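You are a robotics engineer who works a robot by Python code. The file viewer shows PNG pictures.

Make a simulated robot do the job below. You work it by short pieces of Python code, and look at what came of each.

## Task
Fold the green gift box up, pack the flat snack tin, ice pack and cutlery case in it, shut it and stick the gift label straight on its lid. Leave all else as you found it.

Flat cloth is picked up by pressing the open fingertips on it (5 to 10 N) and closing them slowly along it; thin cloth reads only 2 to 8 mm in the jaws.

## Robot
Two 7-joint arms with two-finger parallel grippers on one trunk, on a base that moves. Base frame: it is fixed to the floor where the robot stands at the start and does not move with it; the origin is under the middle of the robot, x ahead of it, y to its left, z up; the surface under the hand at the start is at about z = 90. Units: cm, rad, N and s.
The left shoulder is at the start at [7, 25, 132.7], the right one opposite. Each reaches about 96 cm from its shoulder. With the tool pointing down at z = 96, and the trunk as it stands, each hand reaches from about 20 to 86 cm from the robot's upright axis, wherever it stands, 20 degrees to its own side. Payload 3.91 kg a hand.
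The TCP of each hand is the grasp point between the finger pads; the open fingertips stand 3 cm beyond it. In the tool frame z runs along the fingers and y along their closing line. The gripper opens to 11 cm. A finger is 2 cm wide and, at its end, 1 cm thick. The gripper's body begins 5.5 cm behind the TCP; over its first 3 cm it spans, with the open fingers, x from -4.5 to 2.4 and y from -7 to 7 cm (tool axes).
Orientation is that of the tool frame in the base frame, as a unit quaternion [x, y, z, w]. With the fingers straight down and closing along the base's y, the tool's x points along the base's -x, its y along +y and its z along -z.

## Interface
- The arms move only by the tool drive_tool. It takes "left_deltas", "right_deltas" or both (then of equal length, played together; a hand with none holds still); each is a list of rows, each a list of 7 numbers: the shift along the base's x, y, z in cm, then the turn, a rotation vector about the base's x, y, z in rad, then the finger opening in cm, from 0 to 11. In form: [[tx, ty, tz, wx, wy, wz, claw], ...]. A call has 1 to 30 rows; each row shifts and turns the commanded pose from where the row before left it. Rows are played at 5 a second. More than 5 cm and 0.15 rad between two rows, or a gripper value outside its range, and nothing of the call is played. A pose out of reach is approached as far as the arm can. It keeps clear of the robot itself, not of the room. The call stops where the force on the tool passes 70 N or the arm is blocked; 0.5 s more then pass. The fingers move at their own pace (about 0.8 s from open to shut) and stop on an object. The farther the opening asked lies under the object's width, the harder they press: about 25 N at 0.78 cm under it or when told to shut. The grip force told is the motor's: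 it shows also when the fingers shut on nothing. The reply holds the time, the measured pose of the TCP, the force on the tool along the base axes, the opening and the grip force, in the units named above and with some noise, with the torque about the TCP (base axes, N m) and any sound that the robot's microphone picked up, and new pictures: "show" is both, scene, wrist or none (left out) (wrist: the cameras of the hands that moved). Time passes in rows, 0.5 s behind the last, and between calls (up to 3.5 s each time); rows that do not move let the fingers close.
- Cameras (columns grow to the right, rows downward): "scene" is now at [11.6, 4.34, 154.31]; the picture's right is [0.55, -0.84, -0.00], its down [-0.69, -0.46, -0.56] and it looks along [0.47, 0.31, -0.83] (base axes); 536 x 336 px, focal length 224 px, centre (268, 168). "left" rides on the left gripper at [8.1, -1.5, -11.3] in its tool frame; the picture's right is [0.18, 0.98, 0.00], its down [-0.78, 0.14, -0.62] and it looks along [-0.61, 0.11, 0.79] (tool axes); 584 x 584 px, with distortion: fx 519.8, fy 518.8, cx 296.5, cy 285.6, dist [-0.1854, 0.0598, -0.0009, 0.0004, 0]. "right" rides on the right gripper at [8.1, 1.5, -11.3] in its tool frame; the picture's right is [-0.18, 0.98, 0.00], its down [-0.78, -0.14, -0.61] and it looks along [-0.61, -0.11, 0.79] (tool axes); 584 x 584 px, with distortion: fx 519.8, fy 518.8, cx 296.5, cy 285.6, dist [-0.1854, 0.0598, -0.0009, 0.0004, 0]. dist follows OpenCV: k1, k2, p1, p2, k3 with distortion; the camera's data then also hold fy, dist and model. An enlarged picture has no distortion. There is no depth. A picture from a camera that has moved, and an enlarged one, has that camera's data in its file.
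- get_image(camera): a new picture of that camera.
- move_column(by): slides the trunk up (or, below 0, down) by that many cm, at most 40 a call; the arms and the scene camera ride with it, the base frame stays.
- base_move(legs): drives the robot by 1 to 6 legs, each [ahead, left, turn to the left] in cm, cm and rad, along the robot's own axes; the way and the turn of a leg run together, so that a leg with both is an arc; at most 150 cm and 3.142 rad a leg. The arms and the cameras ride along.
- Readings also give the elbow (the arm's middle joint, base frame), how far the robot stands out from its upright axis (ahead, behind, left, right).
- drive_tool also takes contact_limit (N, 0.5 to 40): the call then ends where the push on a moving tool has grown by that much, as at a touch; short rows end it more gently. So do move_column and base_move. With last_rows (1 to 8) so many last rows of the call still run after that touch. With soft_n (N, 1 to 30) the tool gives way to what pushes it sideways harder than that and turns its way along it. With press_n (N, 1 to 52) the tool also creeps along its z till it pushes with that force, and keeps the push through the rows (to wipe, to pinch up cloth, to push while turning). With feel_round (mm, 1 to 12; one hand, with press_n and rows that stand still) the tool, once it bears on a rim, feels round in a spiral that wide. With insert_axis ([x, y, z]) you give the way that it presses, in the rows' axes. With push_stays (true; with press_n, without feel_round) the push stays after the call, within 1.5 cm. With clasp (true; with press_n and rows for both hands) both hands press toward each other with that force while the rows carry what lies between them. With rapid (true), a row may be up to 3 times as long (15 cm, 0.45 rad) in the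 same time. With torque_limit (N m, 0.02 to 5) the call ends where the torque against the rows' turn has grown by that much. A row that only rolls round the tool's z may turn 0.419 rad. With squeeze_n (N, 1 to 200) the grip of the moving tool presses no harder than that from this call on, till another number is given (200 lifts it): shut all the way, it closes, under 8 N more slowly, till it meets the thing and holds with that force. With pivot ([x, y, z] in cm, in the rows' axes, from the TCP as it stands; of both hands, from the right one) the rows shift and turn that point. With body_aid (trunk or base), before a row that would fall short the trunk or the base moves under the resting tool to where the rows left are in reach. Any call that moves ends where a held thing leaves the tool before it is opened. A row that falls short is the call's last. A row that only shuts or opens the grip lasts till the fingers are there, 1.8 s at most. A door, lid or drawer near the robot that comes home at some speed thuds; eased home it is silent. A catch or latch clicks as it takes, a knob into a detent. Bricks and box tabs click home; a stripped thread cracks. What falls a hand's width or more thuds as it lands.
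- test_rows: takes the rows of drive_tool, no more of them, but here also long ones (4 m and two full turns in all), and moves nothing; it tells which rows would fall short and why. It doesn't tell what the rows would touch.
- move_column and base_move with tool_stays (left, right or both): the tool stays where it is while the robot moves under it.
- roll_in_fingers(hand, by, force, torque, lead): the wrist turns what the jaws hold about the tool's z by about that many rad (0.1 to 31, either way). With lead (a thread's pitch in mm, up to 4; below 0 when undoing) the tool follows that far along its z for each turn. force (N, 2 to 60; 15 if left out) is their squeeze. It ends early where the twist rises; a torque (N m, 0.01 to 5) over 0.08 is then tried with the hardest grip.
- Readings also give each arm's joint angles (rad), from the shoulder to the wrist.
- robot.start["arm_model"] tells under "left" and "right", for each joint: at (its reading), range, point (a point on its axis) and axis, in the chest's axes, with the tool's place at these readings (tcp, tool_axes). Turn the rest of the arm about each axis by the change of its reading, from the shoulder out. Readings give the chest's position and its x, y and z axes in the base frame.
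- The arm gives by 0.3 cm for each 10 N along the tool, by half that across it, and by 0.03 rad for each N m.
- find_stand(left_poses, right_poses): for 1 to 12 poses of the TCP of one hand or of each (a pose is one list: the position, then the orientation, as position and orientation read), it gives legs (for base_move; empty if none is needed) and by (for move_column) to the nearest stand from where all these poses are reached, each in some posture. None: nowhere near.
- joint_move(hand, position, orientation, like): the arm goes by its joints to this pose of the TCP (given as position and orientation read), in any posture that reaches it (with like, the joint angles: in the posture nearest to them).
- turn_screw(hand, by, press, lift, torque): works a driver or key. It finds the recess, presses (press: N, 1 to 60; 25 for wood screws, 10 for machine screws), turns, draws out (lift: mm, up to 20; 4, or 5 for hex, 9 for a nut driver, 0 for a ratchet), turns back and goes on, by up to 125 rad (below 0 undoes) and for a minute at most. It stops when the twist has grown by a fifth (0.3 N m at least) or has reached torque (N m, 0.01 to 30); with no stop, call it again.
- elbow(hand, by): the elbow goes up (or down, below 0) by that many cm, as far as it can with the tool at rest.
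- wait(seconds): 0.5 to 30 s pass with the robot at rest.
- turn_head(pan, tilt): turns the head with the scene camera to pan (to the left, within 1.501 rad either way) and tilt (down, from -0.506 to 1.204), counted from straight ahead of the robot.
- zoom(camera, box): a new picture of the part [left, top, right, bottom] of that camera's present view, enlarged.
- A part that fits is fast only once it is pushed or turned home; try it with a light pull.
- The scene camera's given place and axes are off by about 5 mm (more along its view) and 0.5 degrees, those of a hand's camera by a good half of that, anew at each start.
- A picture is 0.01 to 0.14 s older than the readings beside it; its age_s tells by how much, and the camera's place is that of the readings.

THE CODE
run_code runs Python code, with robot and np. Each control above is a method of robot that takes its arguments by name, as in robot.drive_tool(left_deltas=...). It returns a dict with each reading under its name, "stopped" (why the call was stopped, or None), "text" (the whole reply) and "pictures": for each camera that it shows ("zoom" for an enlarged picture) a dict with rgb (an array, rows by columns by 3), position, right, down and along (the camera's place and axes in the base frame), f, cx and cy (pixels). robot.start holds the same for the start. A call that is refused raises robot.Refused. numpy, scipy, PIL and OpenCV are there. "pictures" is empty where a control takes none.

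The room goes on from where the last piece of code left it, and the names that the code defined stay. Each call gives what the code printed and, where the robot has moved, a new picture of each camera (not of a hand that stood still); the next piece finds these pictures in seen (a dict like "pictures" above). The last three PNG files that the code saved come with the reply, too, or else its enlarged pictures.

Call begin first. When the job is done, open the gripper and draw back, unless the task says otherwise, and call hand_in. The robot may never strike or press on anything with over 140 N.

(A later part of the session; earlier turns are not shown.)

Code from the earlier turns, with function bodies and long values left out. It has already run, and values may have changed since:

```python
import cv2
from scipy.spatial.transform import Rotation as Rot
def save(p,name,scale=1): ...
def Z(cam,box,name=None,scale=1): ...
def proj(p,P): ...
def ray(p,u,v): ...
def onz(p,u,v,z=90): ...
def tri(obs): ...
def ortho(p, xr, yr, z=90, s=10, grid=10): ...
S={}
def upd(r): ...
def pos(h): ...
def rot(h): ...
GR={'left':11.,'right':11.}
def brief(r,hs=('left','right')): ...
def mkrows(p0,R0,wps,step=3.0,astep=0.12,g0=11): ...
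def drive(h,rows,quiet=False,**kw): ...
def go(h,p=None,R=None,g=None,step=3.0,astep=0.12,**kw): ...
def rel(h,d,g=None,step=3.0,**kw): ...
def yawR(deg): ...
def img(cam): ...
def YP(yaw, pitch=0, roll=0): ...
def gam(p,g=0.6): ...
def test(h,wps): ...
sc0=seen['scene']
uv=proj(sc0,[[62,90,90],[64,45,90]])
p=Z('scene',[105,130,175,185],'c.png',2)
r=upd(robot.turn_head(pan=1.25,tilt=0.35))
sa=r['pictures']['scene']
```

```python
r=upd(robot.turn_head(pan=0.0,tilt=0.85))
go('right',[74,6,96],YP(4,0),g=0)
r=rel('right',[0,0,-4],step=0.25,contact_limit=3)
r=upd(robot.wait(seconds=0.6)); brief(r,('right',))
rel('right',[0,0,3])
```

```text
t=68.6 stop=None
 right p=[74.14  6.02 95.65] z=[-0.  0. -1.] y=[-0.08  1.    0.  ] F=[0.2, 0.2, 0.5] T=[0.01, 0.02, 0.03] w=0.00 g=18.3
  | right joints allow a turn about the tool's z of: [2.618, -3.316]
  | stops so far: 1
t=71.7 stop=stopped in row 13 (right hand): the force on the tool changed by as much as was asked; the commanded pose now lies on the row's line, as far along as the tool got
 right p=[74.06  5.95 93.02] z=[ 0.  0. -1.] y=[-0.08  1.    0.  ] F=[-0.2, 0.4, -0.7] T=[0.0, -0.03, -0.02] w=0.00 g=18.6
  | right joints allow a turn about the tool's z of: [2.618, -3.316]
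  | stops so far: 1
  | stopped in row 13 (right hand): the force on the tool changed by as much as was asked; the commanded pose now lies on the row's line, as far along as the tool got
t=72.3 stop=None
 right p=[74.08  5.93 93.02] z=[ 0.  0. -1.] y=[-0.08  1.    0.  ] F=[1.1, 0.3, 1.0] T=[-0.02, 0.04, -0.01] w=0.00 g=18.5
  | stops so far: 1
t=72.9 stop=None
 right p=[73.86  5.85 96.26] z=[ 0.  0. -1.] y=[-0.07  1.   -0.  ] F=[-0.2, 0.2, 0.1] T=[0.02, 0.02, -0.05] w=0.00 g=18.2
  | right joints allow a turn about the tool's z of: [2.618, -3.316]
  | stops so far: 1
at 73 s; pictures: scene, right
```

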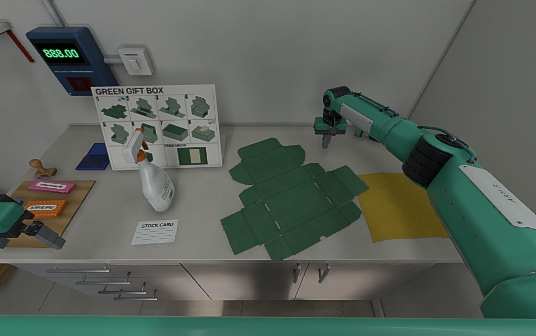

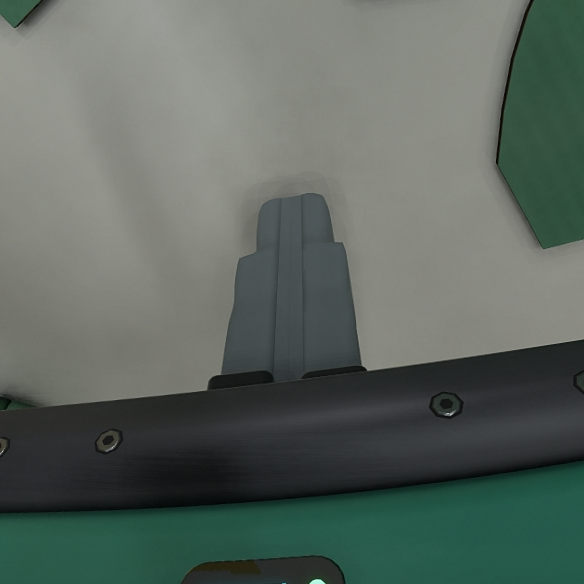

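```python
go('right',[66,8,112],YP(4,0),g=11,quiet=True)
robot.wait(seconds=0.5)
uv=proj(img('scene'),[[28,45,90],[85,45,90],[85,-12,90],[28,-12,90]]); print(uv)
def zoomscene(box,n=2):
    # tiles of enlarged pictures
    w=(box[2]-box[0])/n; h=(box[3]-box[1])/n; out=[]
    for i in range(n):
        for j in range(n):
            out.append(Z('scene',[box[0]+i*w-2,box[1]+j*h-2,box[0]+(i+1)*w+2,box[1]+(j+1)*h+2]))
    return out
def orthomulti(ps,xr,yr,z=90,s=10,grid=10):
    acc=None
    for p in ps:
        im=ortho(p,xr,yr,z,s,0).astype(float)
        q=dict(p); q['rgb']=np.full_like(p['rgb'],255); m=ortho(q,xr,yr,z,s,0)[...,0]>254
        if acc is None: acc=np.zeros_like(im)
        acc[m]=im[m]
    im=acc.astype(np.uint8)
    return im
def addgrid(im,xr,yr,s,grid):
    im=np.ascontiguousarray(im)
    for x in np.arange(np.ceil(xr[0]/grid)*grid,xr[1],grid):
        rr=int(round((xr[1]-x)*s)); cv2.line(im,(0,rr),(12,rr),(255,0,0),1); cv2.putText(im,'%g'%x,(14,rr+4),0,0.4,(255,0,0),1)
        for y in np.arange(np.ceil(yr[0]/grid)*grid,yr[1],grid):
            c=int(round((yr[1]-y)*s)); cv2.drawMarker(im,(c,rr),(255,255,0),cv2.MARKER_CROSS,5,1)
    for y in np.arange(np.ceil(yr[0]/grid)*grid,yr[1],grid):
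        c=int(round((yr[1]-y)*s)); cv2.line(im,(c,0),(c,12),(255,0,0),1); cv2.putText(im,'%g'%y,(c-8,24),0,0.4,(255,0,0),1)
    return im
tiles=zoomscene([215,132,375,265],2)
im=orthomulti(tiles,(26,86),(-12,46),90.15,18)
save(addgrid(gam(im,0.7),(26,86),(-12,46),18,5),'a.png')
```

```text
[[198.52064776 259.63729605]
 [232.10747065 131.42275668]
 [359.56576324 136.77570868]
 [402.10363272 273.06436733]]
at 75 s; pictures: scene, right, a.png
```

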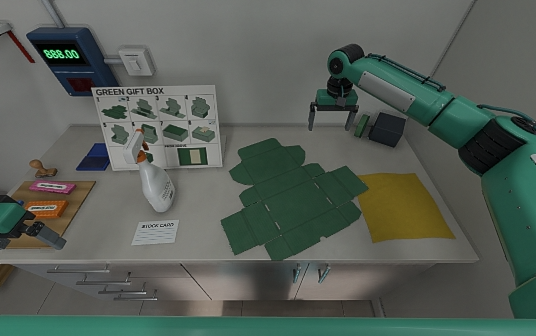

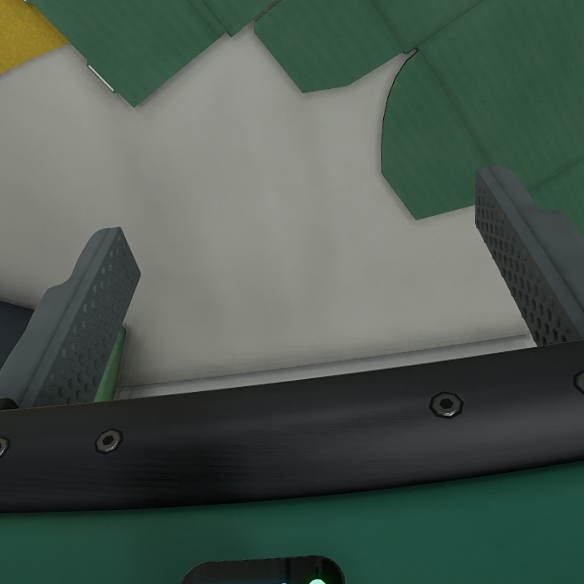

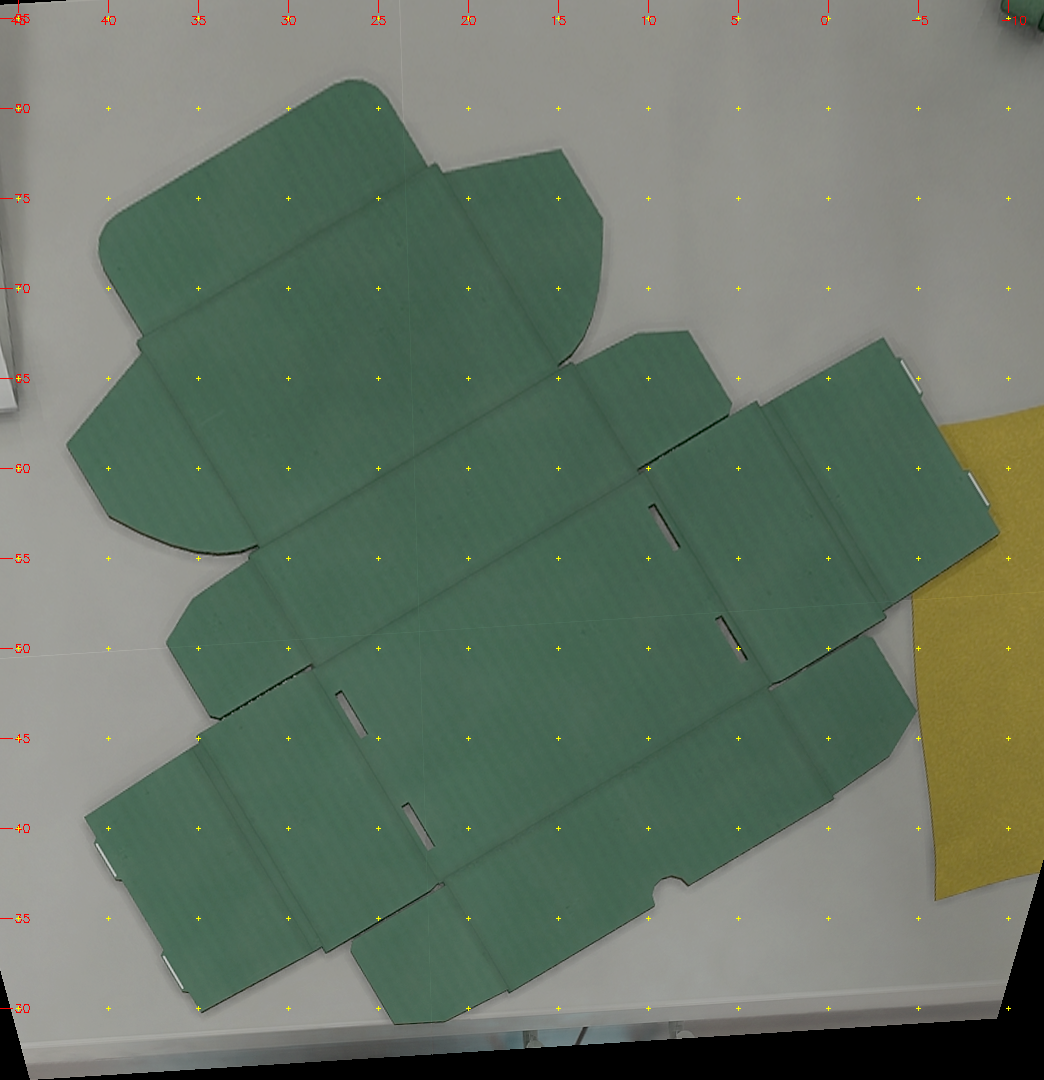

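```python
# box frame: origin at base centre, u = toward the lid (back), v = to the left, 
def Rz(deg): return Rot.from_euler('z',deg,degrees=True)
class Fr:
    def __init__(s,x,y,deg): s.o=np.array([x,y,90.]); s.deg=deg; s.R=Rz(deg)
    def w(s,p): return s.o+s.R.apply(p)
    def l(s,P): return s.R.inv().apply(np.asarray(P,float)-s.o)
    def d(s,v): return s.R.apply(v)
def orthoF(ps,F,ur,vr,h=0.15,s=18,grid=5,g=0.7):
    us=np.arange(ur[1],ur[0],-1/s); vs=np.arange(vr[1],vr[0],-1/s)
    U,V=np.meshgrid(us,vs,indexing='ij')
    P=F.w(np.stack([U.ravel(),V.ravel(),np.full(U.size,h)],1))
    acc=np.zeros(U.shape+(3,),np.uint8)
    for p in ps:
        uv=proj(p,P).reshape(U.shape+(2,)).astype(np.float32)
        H,W=p['rgb'].shape[:2]
        m=(uv[...,0]>1)&(uv[...,0]<W-2)&(uv[...,1]>1)&(uv[...,1]<H-2)
        im=cv2.remap(np.ascontiguousarray(p['rgb']),uv[...,0],uv[...,1],cv2.INTER_CUBIC)
        acc[m]=im[m]
    return addgrid(gam(acc,g),ur,vr,s,grid)
c=np.mean([(313,667),(645,470),(775,686),(441,884)],0)
B=Fr(86-c[1]/18,46-c[0]/18,30.7); print(B.o)
save(orthoF(tiles,B,(-16,36),(-28,28),s=20),'a.png')
go('right',[62,0,100],YP(100,30),quiet=True,g=11); print(S['right_elbow'])
p=img('right'); 
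p=Z('right',[0,0,584,380]); save(gam(np.rot90(p['rgb'],2),0.8),'b.png',2)
```

```text
[48.40277778 15.80555556 90.        ]
[30.46, -26.47, 119.47]
at 78 s; pictures: scene, right, a.png, b.png
```

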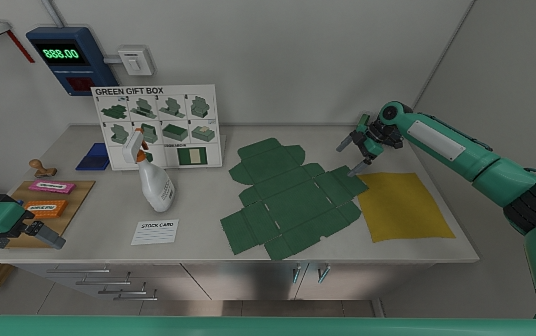

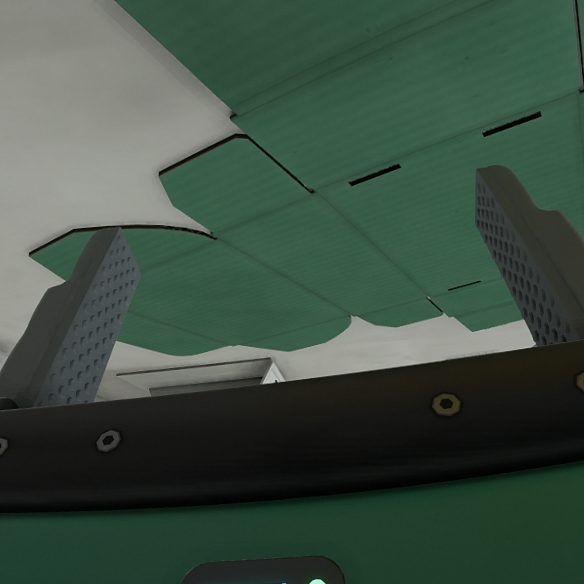

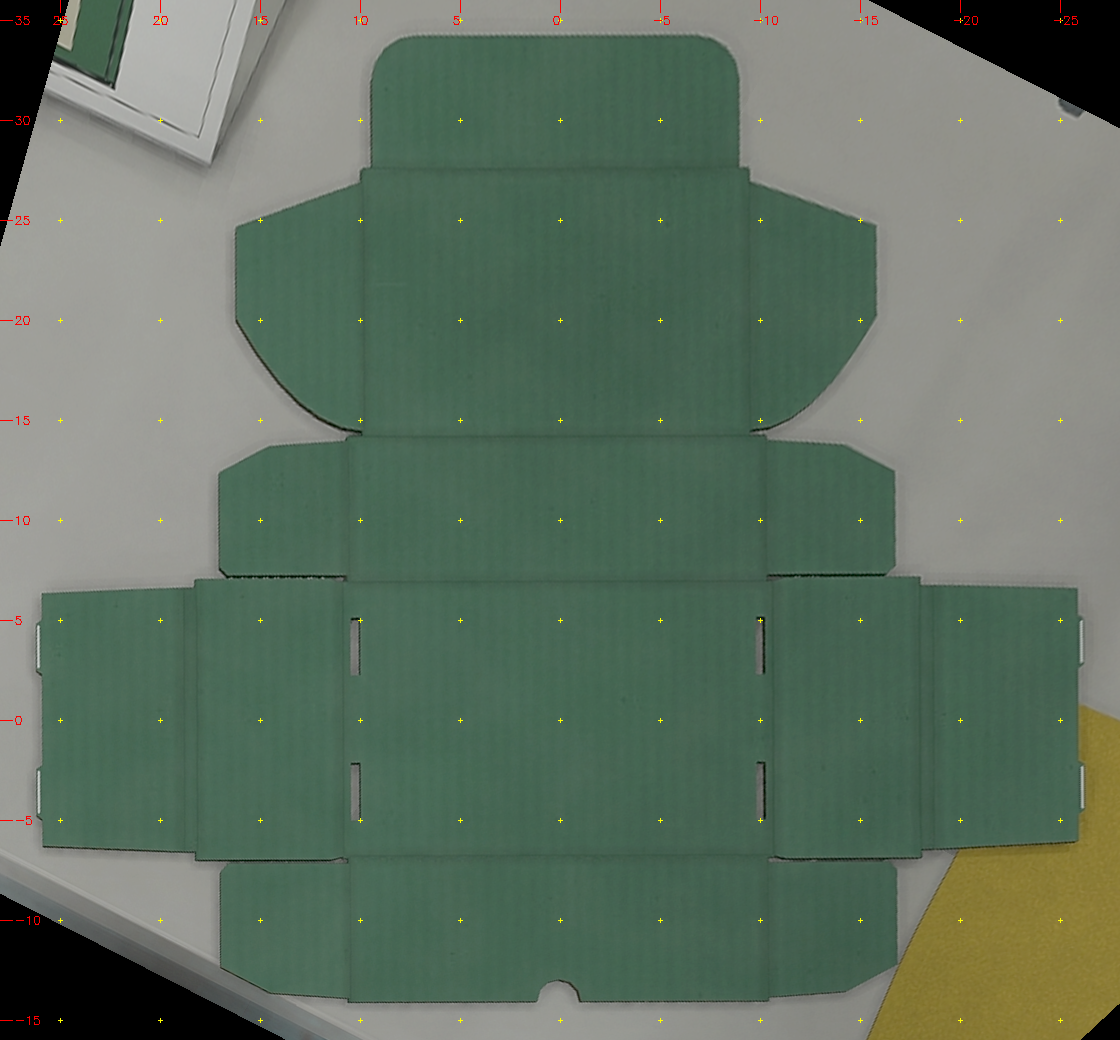

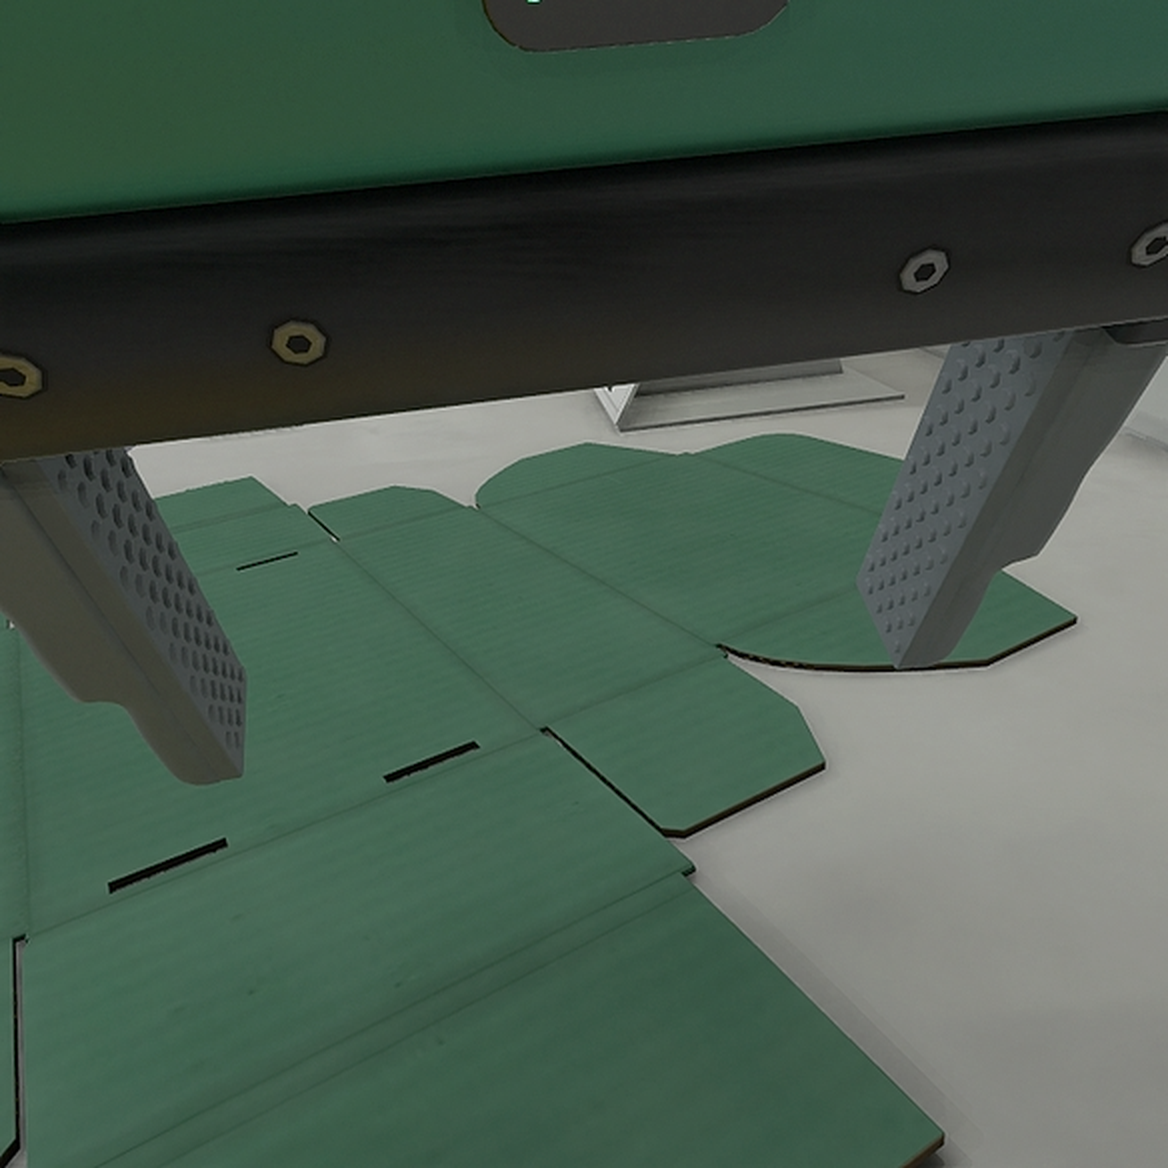

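```python
def path(p0,R0,wps,step=3.0,astep=0.12,ease=True):
    rows=mkrows(p0,R0,wps,step,astep)
    if ease:
        l=np.array(rows[-1]); 
        if np.linalg.norm(l[:3])>0.8 or np.linalg.norm(l[3:6])>0.04:
            rows=rows[:-1]+[list(l[:6]*f)+[l[6]] for f in (0.6,0.3,0.1)]
        rows.append([0]*6+[l[6]])
    return rows
def go(h,p=None,R=None,g=None,step=3.0,astep=0.12,**kw):
    p=pos(h) if p is None else p; R=rot(h) if R is None else R; g=GR[h] if g is None else g
    return drive(h,path(pos(h),rot(h),[(p,R,g)],step,astep),**kw)
def gos(h,wps,step=3.0,astep=0.12,**kw):
    return drive(h,path(pos(h),rot(h),wps,step,astep),**kw)
def rel(h,d,g=None,step=3.0,**kw):
    g=GR[h] if g is None else g
    return drive(h,path(np.zeros(3),Rot.identity(),[(d,Rot.identity(),g)],step),**kw)
def brief(r,hs=('left','right')):
    s='t=%.1f stop=%s'%(r['time'],r['stopped'])
    for h in hs:
        R=Rot.from_quat(r[h+'_orientation']).as_matrix()
        s+='\n %s p=%s z=%s y=%s F=%s T=%s w=%.2f g=%.1f el=%s'%(h,np.round(r[h+'_position'],2),np.round(R[:,2],2),np.round(R[:,1],2),r[h+'_wrist_force'],r[h+'_wrist_torque'],r[h+'_grip_width'],r[h+'_grasp_force'],np.round(r[h+'_elbow']))
    for l in r['text'].split('\n'):
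        k=l.split(':')[0]
        if 'joints allow' in l or l.startswith('stops so far') or l==r['stopped']: continue
        if not(k.startswith('left_') or k.startswith('right_') or k in('time','trunk travel left (down, up)','robot x, y, heading','stands out','chest position','chest axes','head pan, tilt')): s+='\n  | '+l
    print(s)
go('right',[60,5,110],YP(45,10),quiet=True)
r=upd(robot.base_move(legs=[[0,9,0]])); brief(r); print(S['robot x, y, heading'])
r=upd(robot.turn_head(pan=-0.15,tilt=0.85))
views=[]
for (p,y,pt) in [([55,10,108],60,0),([45,14,108],0,0),([46,22,106],-45,0),([45,12,110],100,10),([38,12,118],20,0),([52,18,100],30,0)]:
    go('right',p,YP(y,pt),quiet=True); r=upd(robot.wait(seconds=0.5))
    views.append(('right',img('right'),Z('right',[0,0,584,400]),pos('right'),rot('right')))
    print(pos('right'),S['right_elbow'])
go('right',[62,0,112],YP(4,0))
```

```text
t=82.6 stop=None
 left p=[ 21.14  84.12 111.89] z=[-0.01  0.01 -1.  ] y=[-0.07  1.    0.01] F=[-0.5, -0.5, 0.3] T=[0.04, 0.03, 0.0] w=10.98 g=0.0 el=[-14.  94. 123.]
 right p=[ 59.59  14.49 109.89] z=[ 0.12  0.12 -0.99] y=[-0.71  0.7  -0.  ] F=[-0.1, -0.4, 0.2] T=[0.02, 0.0, -0.03] w=10.97 g=0.0 el=[ 33. -16. 126.]
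[-7.18, 31.57, 0.066]
[ 54.82   9.96 108.03] [31.12, -18.88, 125.34]
[ 45.18  13.98 108.16] [29.92, -20.17, 124.05]
[ 46.04  22.18 105.9 ] [33.87, -13.1, 120.8]
[ 44.83  11.8  110.16] [26.61, -23.61, 126.5]
[ 38.04  12.11 117.91] [27.91, -23.4, 129.95]
[52.17 18.33 99.99] [33.76, -14.07, 121.8]
t=107.0 stop=None
 right p=[ 61.63  -0.43 111.99] z=[ 0.  0. -1.] y=[-0.07  1.    0.  ] F=[-0.7, 0.6, 0.2] T=[0.0, -0.01, -0.02] w=10.97 g=0.1 el=[ 30. -21. 128.]
at 107 s; pictures: scene, right, left, 110_zoom.png, 114_zoom.png, 118_zoom.png
```

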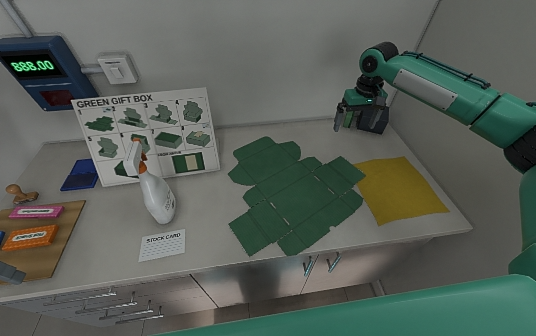

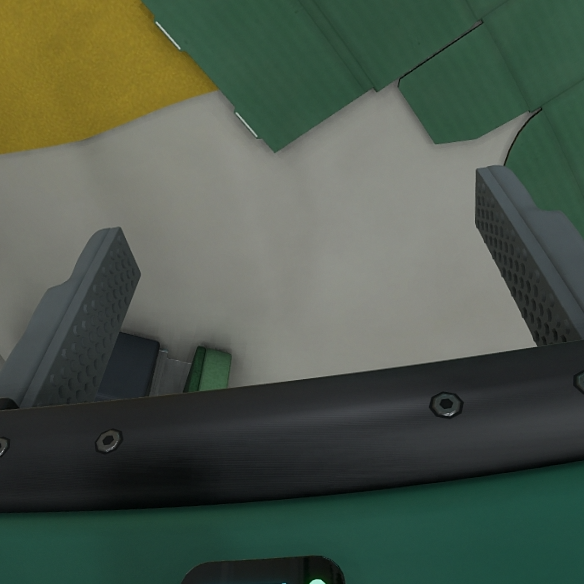

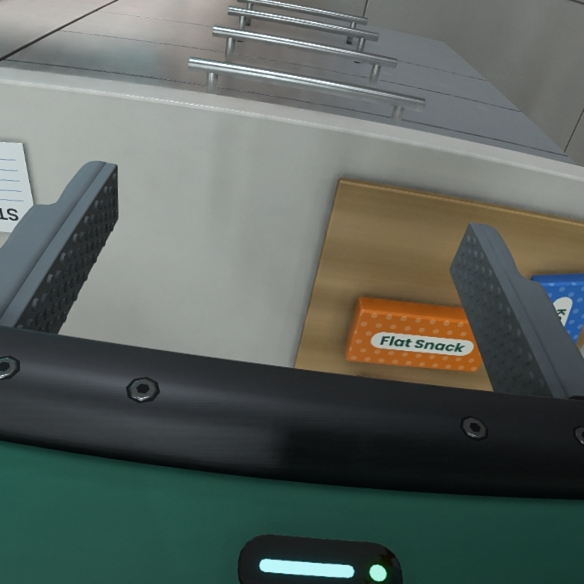

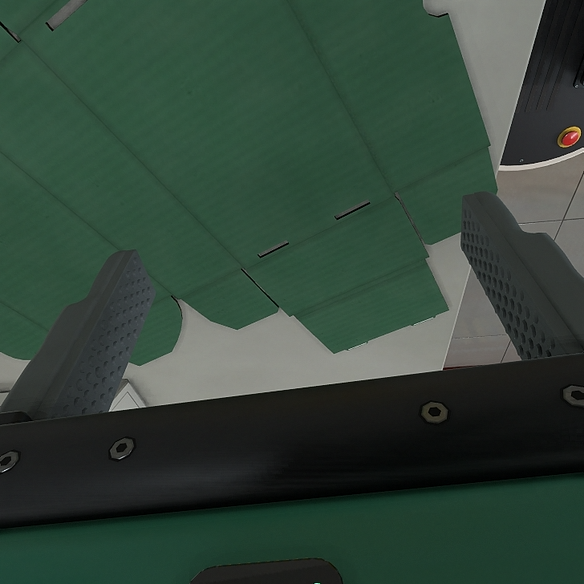

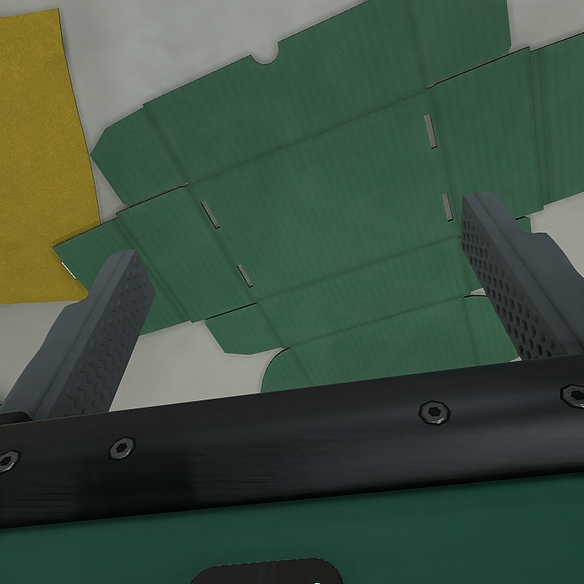

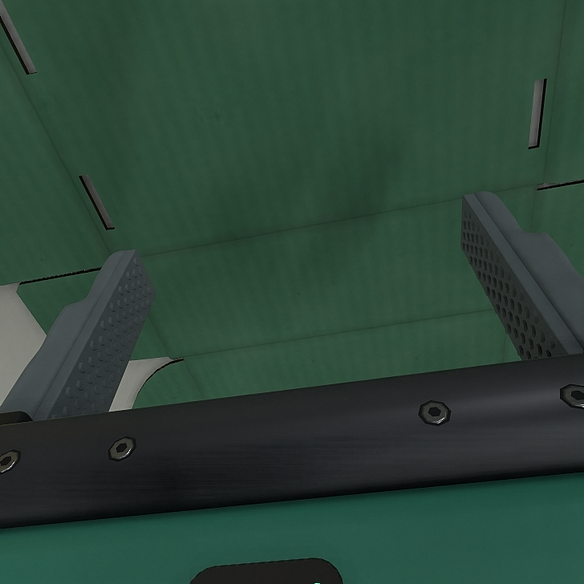

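```python
BOT=np.array([[48.,63,90],[48,63,117]])
def segdist(a,b,c,d):
    t=np.linspace(0,1,40)[:,None]; P=a+(b-a)*t; Q=c+(d-c)*t
    return np.min(np.linalg.norm(P[:,None]-Q[None],axis=2))
def clr(h='left'):
    w=pos(h)-rot(h).apply([0,0,19]); e=np.array(S[h+'_elbow'])
    return round(segdist(e,w,*BOT),1), round(segdist(w,pos(h),*BOT),1)
go('left',[24,50,114],YP(0,0),quiet=True); print(clr())
for (p,y,pt) in [([36,28,112],-20,0),([42,22,110],20,0),([45,22,108],-70,5),([40,18,118],-30,0),([48,20,102],10,0)]:
    go('left',p,YP(y,pt),quiet=True); r=upd(robot.wait(seconds=0.5))
    views.append(('left',img('left'),None,pos('left'),rot('left')))
    print(pos('left'),S['left_elbow'],clr())
go('left',[26,52,114],YP(0,0))
tiles=zoomscene([215,130,375,265],2); save(tiles[0],'a.png')
```

```text
(np.float64(30.7), np.float64(26.9))
[ 30.43  45.61 112.33] [28.53, 79.68, 145.91] (np.float64(26.9), np.float64(24.7))
[ 30.43  45.51 112.31] [28.53, 79.68, 145.91] (np.float64(26.9), np.float64(24.8))
[ 30.44  45.43 112.24] [28.44, 79.62, 145.91] (np.float64(26.9), np.float64(24.8))
[ 30.62  45.43 112.38] [28.53, 79.61, 145.94] (np.float64(26.9), np.float64(24.7))
[ 30.62  45.43 112.38] [28.53, 79.61, 145.94] (np.float64(26.9), np.float64(24.7))
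t=117.6 stop=None
 left p=[ 25.8   52.51 113.99] z=[ 0. -0. -1.] y=[ 0.  1. -0.] F=[0.7, 0.7, -0.1] T=[0.01, 0.0, 0.03] w=10.98 g=0.1 el=[ 21.  86. 149.]
at 118 s; pictures: scene, left, a.png
```

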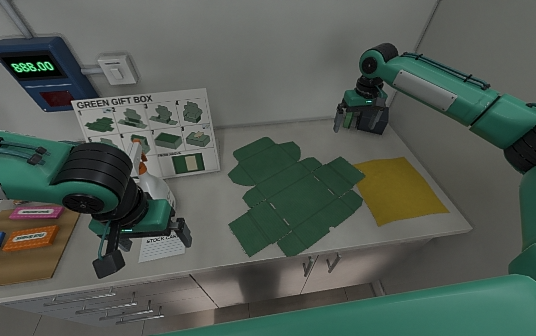

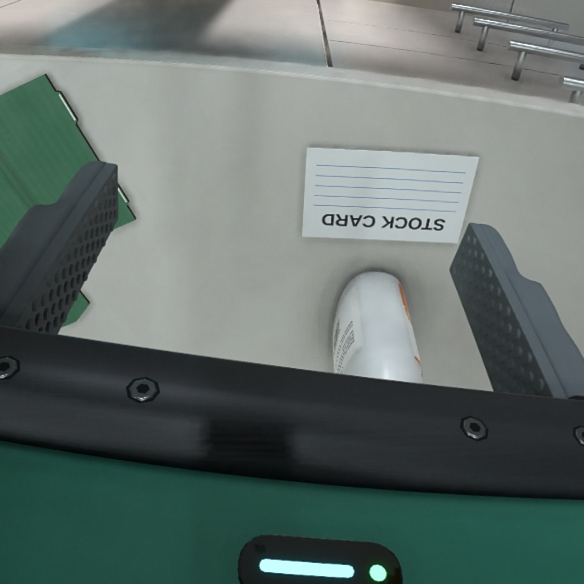

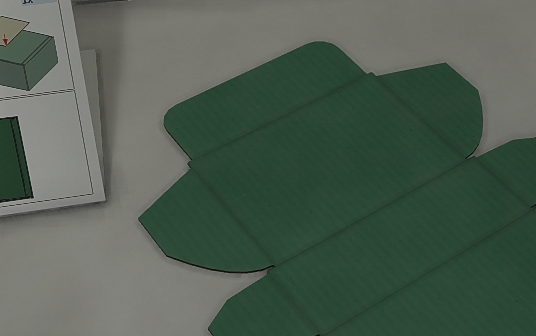

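```python
def drive(h,rows,quiet=False,**kw):
    r=None
    for i in range(0,len(rows),30):
        r=upd(robot.drive_tool(**{h+'_deltas':[list(map(float,x)) for x in rows[i:i+30]]},**kw))
        GR[h]=rows[min(i+29,len(rows)-1)][6]
        bad=r['stopped'] or 'out of reach' in r['text'] or 'leant' in r['text'] or 'short' in r['text']
        if bad: break
    if not quiet or bad or 'sound' in r['text']: brief(r,(h,))
    r['bad']=bool(bad)
    return r
print(S['left_joint angles'])
test('left',[([36,28,112],YP(-20,0),11)])
test('left',[([42,45,112],YP(-20,0),11),([48,20,102],YP(10,0),11)])
print(robot.find_stand(left_poses=[[48,20,95]+list(YP(0,0).as_quat()),[48,10,95]+list(YP(-30,20).as_quat())])['text'])
```

```text
[-0.935, 2.367, 0.906, 2.52, 1.684, -1.107, 1.497]
left hand would fall short: row 1 (row 1: joint 1, 2 at its end (1 is at the shoulder); short by 18.6 cm and 0.244 rad; another posture of the arm reaches the last pose; with body_aid the robot looks for a place from which the rows are in reach)
left hand would fall short: row 1, 2 (row 1: joint 1, 2 at its end (1 is at the shoulder); short by 4.1 cm and 0.087 rad; another posture of the arm reaches the last pose; with body_aid the robot looks for a place from which the rows are in reach)
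legs: [[0.0, -7.5, 0.0]]
by: 0.0
at 118 s; pictures: scene
```

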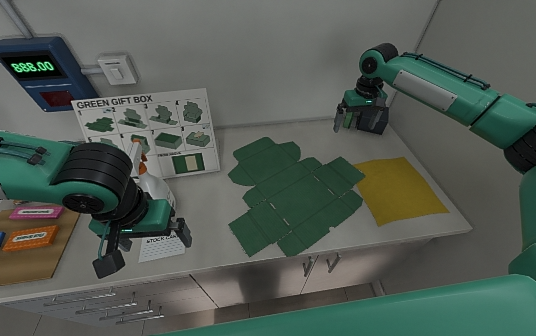

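```python
from scipy.optimize import least_squares
AM=robot.start['arm_model']
def chest():
    A=np.array(S['chest axes']); 
    return np.array(S['chest position']),A.T   # rows are the axes
def fk(h,q,ch=None):
    m=AM[h]; R=np.eye(3); t=np.zeros(3); pts=[]; axs=[]
    for i in range(7):
        a=np.array(m['axis'][i]); a=a/np.linalg.norm(a); p=np.array(m['point'][i])
        pts.append(R@p+t); axs.append(R@a)
        Ri=cv2.Rodrigues(a*(q[i]-m['at'][i]))[0]
        t=t+R@(p-Ri@p); R=R@Ri
    tcp=R@np.array(m['tcp'])+t; T=R@np.array(m['tool_axes']).T
    c,C=ch if ch is not None else chest()
    return c+C@tcp, C@T, np.array([c+C@p for p in pts]), np.array([C@a for a in axs])
for h in('left','right'):
    p,T,pts,_=fk(h,S[h+'_joint angles']); print(p.round(2),pos(h),(Rot.from_matrix(T)*rot(h).inv()).magnitude(),pts[3].round(1),S[h+'_elbow'],pts[5].round(1))
def ik(h,p,R,q0,ch=None,iters=60,qref=None):
    rng=np.array(AM[h]['range']); q=np.clip(np.array(q0,float),rng[:,0]+.03,rng[:,1]-.03); Rm=R.as_matrix()
    ch=ch if ch is not None else chest()
    for it in range(iters):
        P,T,pts,axs=fk(h,q,ch)
        e=np.r_[(np.asarray(p)-P)/30,cv2.Rodrigues(Rm@T.T)[0].ravel()]
        if np.linalg.norm(e)<1e-3 and it>3: break
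        J=np.r_[np.cross(axs,P-pts).T/30,axs.T]
        free=np.ones(7)
        for k in range(3):
            Jf=J*free
            dq=Jf.T@np.linalg.solve(Jf@Jf.T+1e-3*np.eye(6),e)
            blk=((q+dq<rng[:,0]+.03)&(q<rng[:,0]+.04)&(dq<0))|((q+dq>rng[:,1]-.03)&(q>rng[:,1]-.04)&(dq>0))
            if not blk.any(): break
            free[blk]=0
        n=np.abs(dq).max()
        if n>0.3: dq*=0.3/n
        q=np.clip(q+dq,rng[:,0]+.03,rng[:,1]-.03)
    P,T,pts,axs=fk(h,q,ch)
    err=np.linalg.norm(P-p)+30*np.linalg.norm(cv2.Rodrigues(Rm@T.T)[0])
    return q,err,pts
def margin(h,q):
    rng=np.array(AM[h]['range']); return np.minimum(q-rng[:,0],rng[:,1]-q).min()
def iks(h,p,R,n=30,ch=None,seed=0):
    rs=np.random.RandomState(seed); rng=np.array(AM[h]['range']); out=[]
    for i in range(n):
        q,e,pts=ik(h,p,R,rng[:,0]+rs.rand(7)*(rng[:,1]-rng[:,0]),ch)
        if e<0.3: out.append((margin(h,q),q,pts))
    out.sort(key=lambda x:-x[0]); return out
np.set_printoptions(suppress=True,precision=2,linewidth=200)
print(S['right_joint angles'])
for P in([32,48,112],[48,20,95]):
  print(P)
  for m,q,pts in iks('left',P,YP(0,0),60)[:10]: print(round(m,2),q,pts[3])
```

```text
[ 25.53  52.19 114.24] [ 25.8   52.51 113.99] 0.0048896927654935056 [ 21.   85.2 149.5] [21.07, 85.51, 149.28] [ 25.4  52.2 133.2]
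[ 61.45  -0.67 112.08] [ 61.81  -0.46 111.89] 0.004849751225496358 [ 30.3 -20.8 128.4] [30.14, -20.55, 128.52] [ 61.3  -0.8 131.1]
[1.398, 0.881, -1.346, 1.457, 1.449, -1.641, 0.557]
[32, 48, 112]
0.2 [ 1.27  0.73 -1.31  2.31  1.45 -1.76  1.47] [ 26.35  83.97 124.23]
0.2 [ 1.35  0.74 -1.39  2.31  1.47 -1.7   1.48] [ 26.57  84.34 126.37]
0.2 [ 1.23  0.72 -1.26  2.31 -1.71  1.79 -1.68] [ 26.21  83.72 123.06]
0.2 [ 1.28  0.73 -1.31  2.31 -1.69  1.76 -1.67] [ 26.36  84.03 124.44]
0.2 [ 1.85  0.71 -1.93  2.31 -1.53  1.3  -1.65] [ 27.08  83.36 140.91]
0.2 [ 1.24  0.72 -1.27  2.31  1.43 -1.79  1.47] [ 26.24  83.75 123.22]
0.15 [ 2.28  0.45 -2.42  2.31  1.82 -0.83  1.41] [ 25.71  74.95 155.63]
0.13 [ 2.3   0.44 -2.43  2.31 -1.31  0.81 -1.74] [ 25.59  74.49 156.12]
0.13 [ 1.14  0.69 -1.16  2.31  1.4  -1.88  1.45] [ 25.86  82.9  120.23]
0.13 [ 2.3   0.44 -2.43  2.31 -1.31  0.81 -1.74] [ 25.57  74.34 156.26]
[48, 20, 95]
0.33 [ 1.15 -0.07 -1.51  1.26  1.14 -1.52  1.26] [ 34.83  54.52 116.67]
0.33 [ 1.11 -0.07 -1.46  1.26 -2.05  1.56 -1.9 ] [ 34.24  54.37 115.41]
0.32 [ 1.06 -0.08 -1.39  1.26  1.02 -1.61  1.21] [ 33.33  54.02 113.68]
0.32 [ 1.34 -0.08 -1.78  1.26 -1.73  1.32 -1.82] [ 37.11  54.13 123.49]
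0.3 [ 1.41 -0.1  -1.88  1.26 -1.64  1.24 -1.82] [ 37.58  53.49 125.97]
0.29 [ 1.44 -0.11 -1.91  1.26 -1.6   1.22 -1.81] [ 37.69  53.2  126.82]
0.25 [ 1.53 -0.15 -2.05  1.26 -1.46  1.11 -1.82] [ 37.9   51.7  130.33]
0.24 [ 0.88 -0.14 -1.13  1.26  0.73 -1.77  1.08] [ 29.49  51.57 108.31]
0.23 [ 0.86 -0.15 -1.1   1.26 -2.44  1.78 -2.08] [ 29.04  51.24 107.82]
0.23 [ 0.86 -0.15 -1.1   1.26 -2.44  1.78 -2.08] [ 28.99  51.2  107.76]
at 118 s; pictures: none, as the robot has not moved
```

```python
r=upd(robot.move_column(by=14)); brief(r)
tgt=[28,56,126]
q,e,pts=ik('left',tgt,YP(0,0),[1.27,0.73,-1.31,2.31,1.45,-1.76,1.47]); print(q,e,pts[3])
q0=np.array(S['left_joint angles'])
for t in np.linspace(0,1,9):
    P,T,pp,_=fk('left',q0+(q-q0)*t); print(P,T[:,2],pp[3])
```

```text
t=119.9 stop=None
 left p=[ 26.01  52.4  127.99] z=[ 0. -0. -1.] y=[ 0.  1. -0.] F=[-0.7, 0.3, -0.4] T=[0.02, 0.02, 0.03] w=10.98 g=0.0 el=[ 21.  86. 163.]
 right p=[ 61.86  -0.37 125.76] z=[ 0.  0. -1.] y=[-0.07  1.    0.  ] F=[-0.4, 0.6, 0.2] T=[-0.01, -0.01, 0.03] w=10.97 g=0.1 el=[ 30. -21. 142.]
[ 1.23  1.01 -1.27  2.46  1.47 -1.71  1.34] 1.1174761605728044e-07 [ 17.72  91.22 139.9 ]
[ 25.69  52.29 128.11] [ 0.01 -0.   -1.  ] [ 21.15  85.32 163.35]
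[ 27.37  61.01 130.04] [ 0.07  0.1  -0.99] [ 12.55  89.56 165.01]
[ 26.69  67.39 130.98] [ 0.08  0.13 -0.99] [  4.72  92.89 163.02]
[ 25.27  70.67 130.27] [ 0.08  0.08 -0.99] [ -0.82  95.24 158.09]
[ 24.48  70.78 128.43] [ 0.06 -0.   -1.  ] [ -3.03  96.56 151.54]
[ 24.79  68.25 126.53] [ 0.04 -0.09 -0.99] [ -1.55  96.83 145.02]
[ 25.84  64.11 125.43] [ 0.01 -0.14 -0.99] [  3.21  96.02 140.17]
[ 27.01  59.62 125.34] [-0.01 -0.12 -0.99] [ 10.14  94.14 138.25]
[ 28.  56. 126.] [ 0. -0. -1.] [ 17.72  91.22 139.9 ]
at 120 s; pictures: scene, right, left
```

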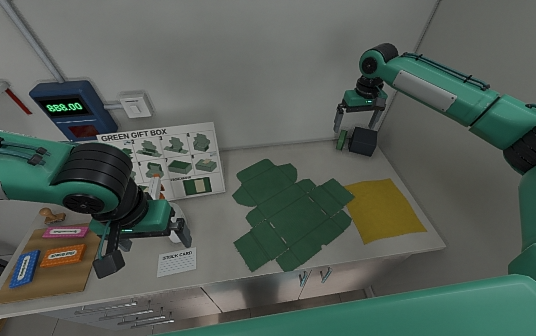

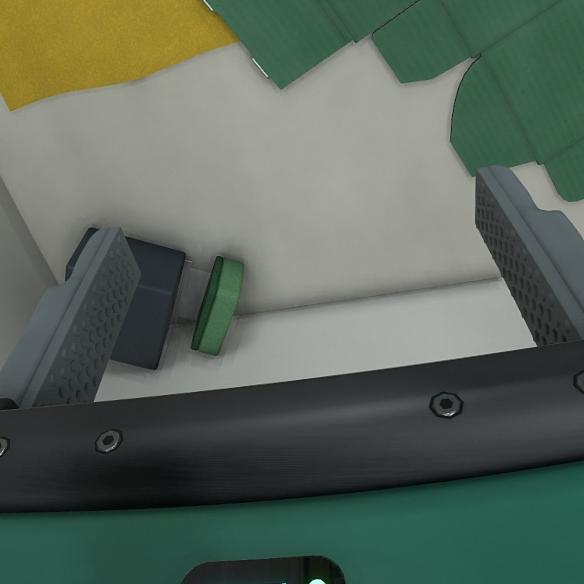

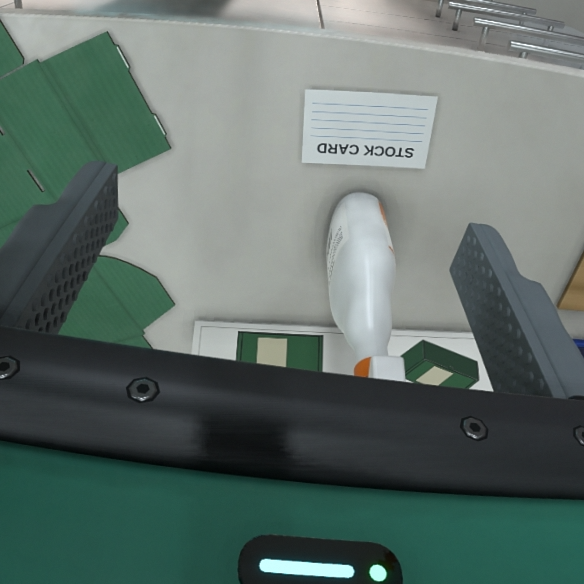

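```python
r=upd(robot.joint_move(hand='left',position=tgt,orientation=list(YP(0,0).as_quat()),like=list(map(float,q)))); brief(r,('left',)); print(S['left_joint angles'])
go('right',[62,6,118],YP(4,0))
r=upd(robot.base_move(legs=[[0,-6,0]])); brief(r); print(S['robot x, y, heading'])
views=[v for v in views if v[0]=='right']
go('left',[36,36,120],YP(0,0)); print(clr())
for (p,y,pt) in [([36,28,112],-20,0),([42,24,110],20,0),([45,26,108],-70,5),([40,22,118],-30,0),([48,22,102],10,0)]:
    r=go('left',p,YP(y,pt),quiet=True)
    if r['bad']: break
    r=upd(robot.wait(seconds=0.5))
    views.append(('left',img('left'),None,pos('left'),rot('left')))
    print(pos('left'),S['left_elbow'],clr())
go('left',[32,46,114],YP(0,0)); print(clr())
r=upd(robot.turn_head(pan=-0.05,tilt=0.9))
```

```text
t=125.3 stop=None
 left p=[ 27.97  55.95 126.03] z=[ 0.  0. -1.] y=[0. 1. 0.] F=[-0.2, 0.1, 0.7] T=[-0.03, -0.01, 0.01] w=10.98 g=0.2 el=[ 18.  91. 139.]
[1.197, 1.004, -1.229, 2.468, 1.461, -1.74, 1.349]
t=126.8 stop=None
 right p=[ 62.03   5.93 118.28] z=[ 0.  0. -1.] y=[-0.07  1.    0.  ] F=[0.4, -0.9, -0.3] T=[0.04, 0.0, -0.01] w=10.97 g=0.0 el=[ 32. -17. 139.]
t=128.4 stop=None
 left p=[ 28.47  49.81 126.09] z=[-0.  0. -1.] y=[0. 1. 0.] F=[-0.8, 0.3, -0.4] T=[0.07, 0.01, 0.0] w=10.98 g=0.0 el=[ 18.  85. 139.]
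 right p=[ 62.46  -0.38 118.02] z=[ 0. -0. -1.] y=[-0.07  1.   -0.  ] F=[-0.3, -0.4, -0.6] T=[0.02, 0.01, -0.01] w=10.97 g=0.0 el=[ 33. -23. 139.]
[-6.59, 25.66, 0.064]
t=130.2 stop=None
 left p=[ 36.01  36.45 119.81] z=[ 0.  0. -1.] y=[0. 1. 0.] F=[0.2, 0.5, 0.2] T=[0.0, 0.0, -0.01] w=10.98 g=0.1 el=[ 30.  73. 133.]
(np.float64(24.1), np.float64(29.3))
[ 36.1   27.6  112.28] [32.17, 64.34, 129.91] (np.float64(20.3), np.float64(37.3))
[ 42.01  24.23 109.7 ] [31.99, 60.14, 127.01] (np.float64(19.1), np.float64(39.2))
[ 44.82  26.03 108.02] [33.94, 63.11, 132.08] (np.float64(19.7), np.float64(36.3))
[ 39.99  22.11 118.06] [35.79, 58.93, 134.11] (np.float64(21.4), np.float64(41.7))
[ 47.99  22.12 102.17] [32.52, 55.89, 126.11] (np.float64(19.3), np.float64(40.9))
t=147.9 stop=None
 left p=[ 31.96  45.73 113.86] z=[ 0.01 -0.01 -1.  ] y=[-0.    1.   -0.01] F=[0.7, 0.8, -0.3] T=[0.01, -0.02, 0.02] w=10.98 g=0.0 el=[ 22.  82. 134.]
(np.float64(25.9), np.float64(23.6))
at 149 s; pictures: scene, right, left
```

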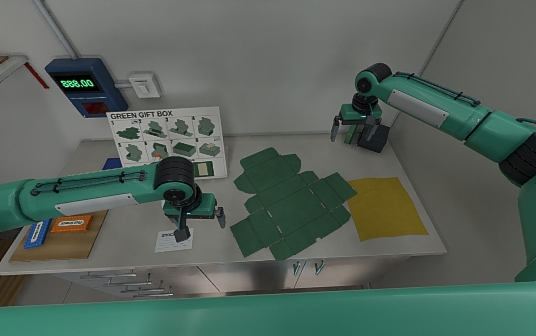

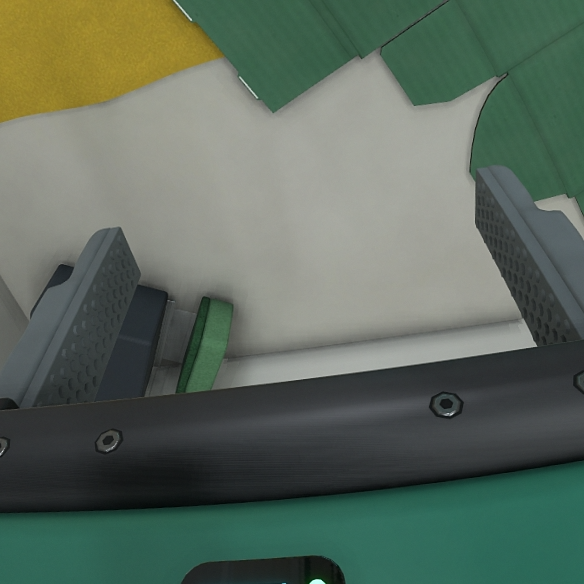

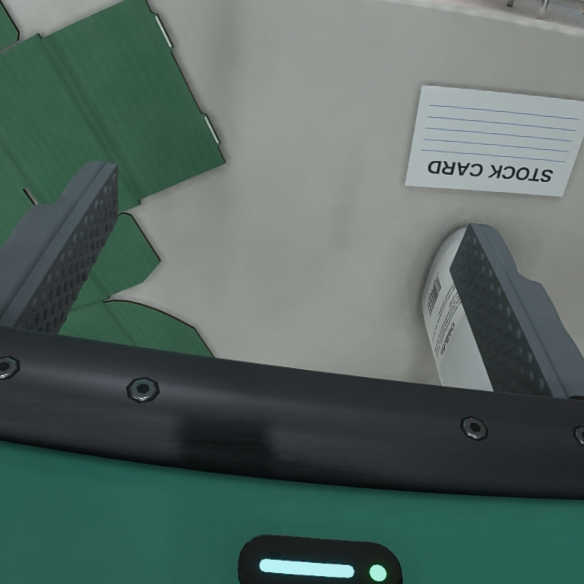

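```python
uv=proj(img('scene'),B.w([[34,0,0],[-14,17,0],[0,26,0],[0,-26,0],[-14,-17,0],[34,-9,0],[34,9,0]])); box=[uv[:,0].min()-4,uv[:,1].min()-4,uv[:,0].max()+4,uv[:,1].max()+4]
tiles=zoomscene(box,2); scv=img('scene')
feats={'s1':(3.65,10.2),'s2':(-3.6,10.2),'s3':(3.65,-10),'s4':(-3.6,-10),'notch':(-13.5,0),
 'li1':(6.3,25.9),'li2':(-6.3,25.9),'ri1':(6.5,-25.9),'be_l':(12.4,17),'be_r':(12.4,-16.8),'fe_l':(-12.4,17),'fe_r':(-12.2,-16.9),
 'df_l':(24.7,16.2),'df_r':(24.8,-15.8),'nk_l':(14.3,10.5),'nk_r':(14.3,-10.2),'tk_l':(33.6,8.8),'tk_r':(33.6,-8.4),'ln':(27.3,9.8),'rn':(27.3,-9.3),'sl':(7,17.5),'sr':(7,-17.4),'fl':(-7,17.5),'fr':(-7,-17.4)}
def patch(p,P,half,s=20,h=0.2):
    n=int(half*s); a=np.arange(-n,n+1)/s
    U,V=np.meshgrid(a,a,indexing='ij')
    W=np.stack([P[0]+U.ravel(),P[1]+V.ravel(),np.full(U.size,90+h)],1)
    uv=proj(p,W).reshape(U.shape+(2,)).astype(np.float32); H,Wd=p['rgb'].shape[:2]
    ok=((uv[...,0]>0)&(uv[...,0]<Wd-1)&(uv[...,1]>0)&(uv[...,1]<H-1)).all()
    im=cv2.remap(np.ascontiguousarray(p['rgb']),uv[...,0],uv[...,1],cv2.INTER_LINEAR).astype(np.float32)
    return (im[...,0]+im[...,2]*0.3),ok,uv
allv=[('scene',t,None,None,None) for t in tiles]+views
obs=[]
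for k,(u,v) in feats.items():
    P=B.w([u,v,0]); ref=None
    for t in tiles:
        a,ok,_=patch(t,P,1.9)
        if ok: ref=a; obs.append((k,'scene',t,proj(t,[P[0],P[1],90.2])[0],1.)); break
    if ref is None: continue
    for vi,(c,p,_,_,_) in enumerate(views):
        a,ok,uv=patch(p,P,3.0)
        if not ok or uv[...,1].max()>345: continue
        m=cv2.matchTemplate(a,ref,cv2.TM_CCOEFF_NORMED); _,mx,_,loc=cv2.minMaxLoc(m)
        if mx<(0.6 if k in('s1','s2','s3','s4') else 0.85): continue
        d=(np.array([loc[1],loc[0]])-(m.shape[0]-1)/2)/20
        obs.append((k,c,p,proj(p,[P[0]+d[0],P[1]+d[1],90.2])[0],mx)); print(k,vi,c,d,round(mx,2),end=' | ')
    print()
```

```text
s1 1 right [0.35 0.65] 0.92 | s1 3 right [0.2 0.9] 0.61 | s1 4 right [0.55 0.8 ] 0.9 | s1 6 left [0.3 0.4] 0.96 | s1 7 left [0.35 0.65] 0.89 | s1 9 left [0.2 0.6] 0.95 | s1 10 left [0.25 0.4 ] 0.92 | 
s2 4 right [0.5  0.65] 0.92 | s2 6 left [0.25 0.35] 0.94 | 
s3 0 right [0.55 0.85] 0.81 | s3 1 right [0.75 0.5 ] 0.94 | s3 4 right [0.95 0.65] 0.92 | s3 5 right [0.55 0.6 ] 0.83 | s3 9 left [0.4 0.5] 0.84 | 
notch 9 left [0.25 0.4 ] 0.99 | 
li1 6 left [0.15 0.5 ] 0.94 | 
li2 3 right [-0.15  1.1 ] 0.93 | 

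be_r 0 right [0.7 1. ] 0.99 | 

fe_r 4 right [0.85 0.3 ] 0.99 | 


nk_l 3 right [0.25 1.1 ] 0.93 | nk_l 6 left [0.3 0.6] 0.97 | nk_l 7 left [0.45 0.8 ] 0.98 | nk_l 9 left [0.25 0.75] 0.98 | nk_l 10 left [0.35 0.55] 0.88 | 
nk_r 0 right [0.65 1.  ] 0.98 | 


ln 9 left [0.45 0.9 ] 0.99 | 

sl 3 right [0.05 1.1 ] 0.98 | sl 6 left [0.2  0.45] 0.99 | sl 7 left [0.3 0.8] 0.99 | sl 9 left [0.15 0.65] 0.99 | 
sr 0 right [0.65 0.9 ] 0.99 | sr 4 right [1.1  0.65] 0.99 | 
fl 3 right [-0.05  0.9 ] 0.99 |
at 149 s; pictures: 173_zoom.png, 174_zoom.png, 175_zoom.png
```

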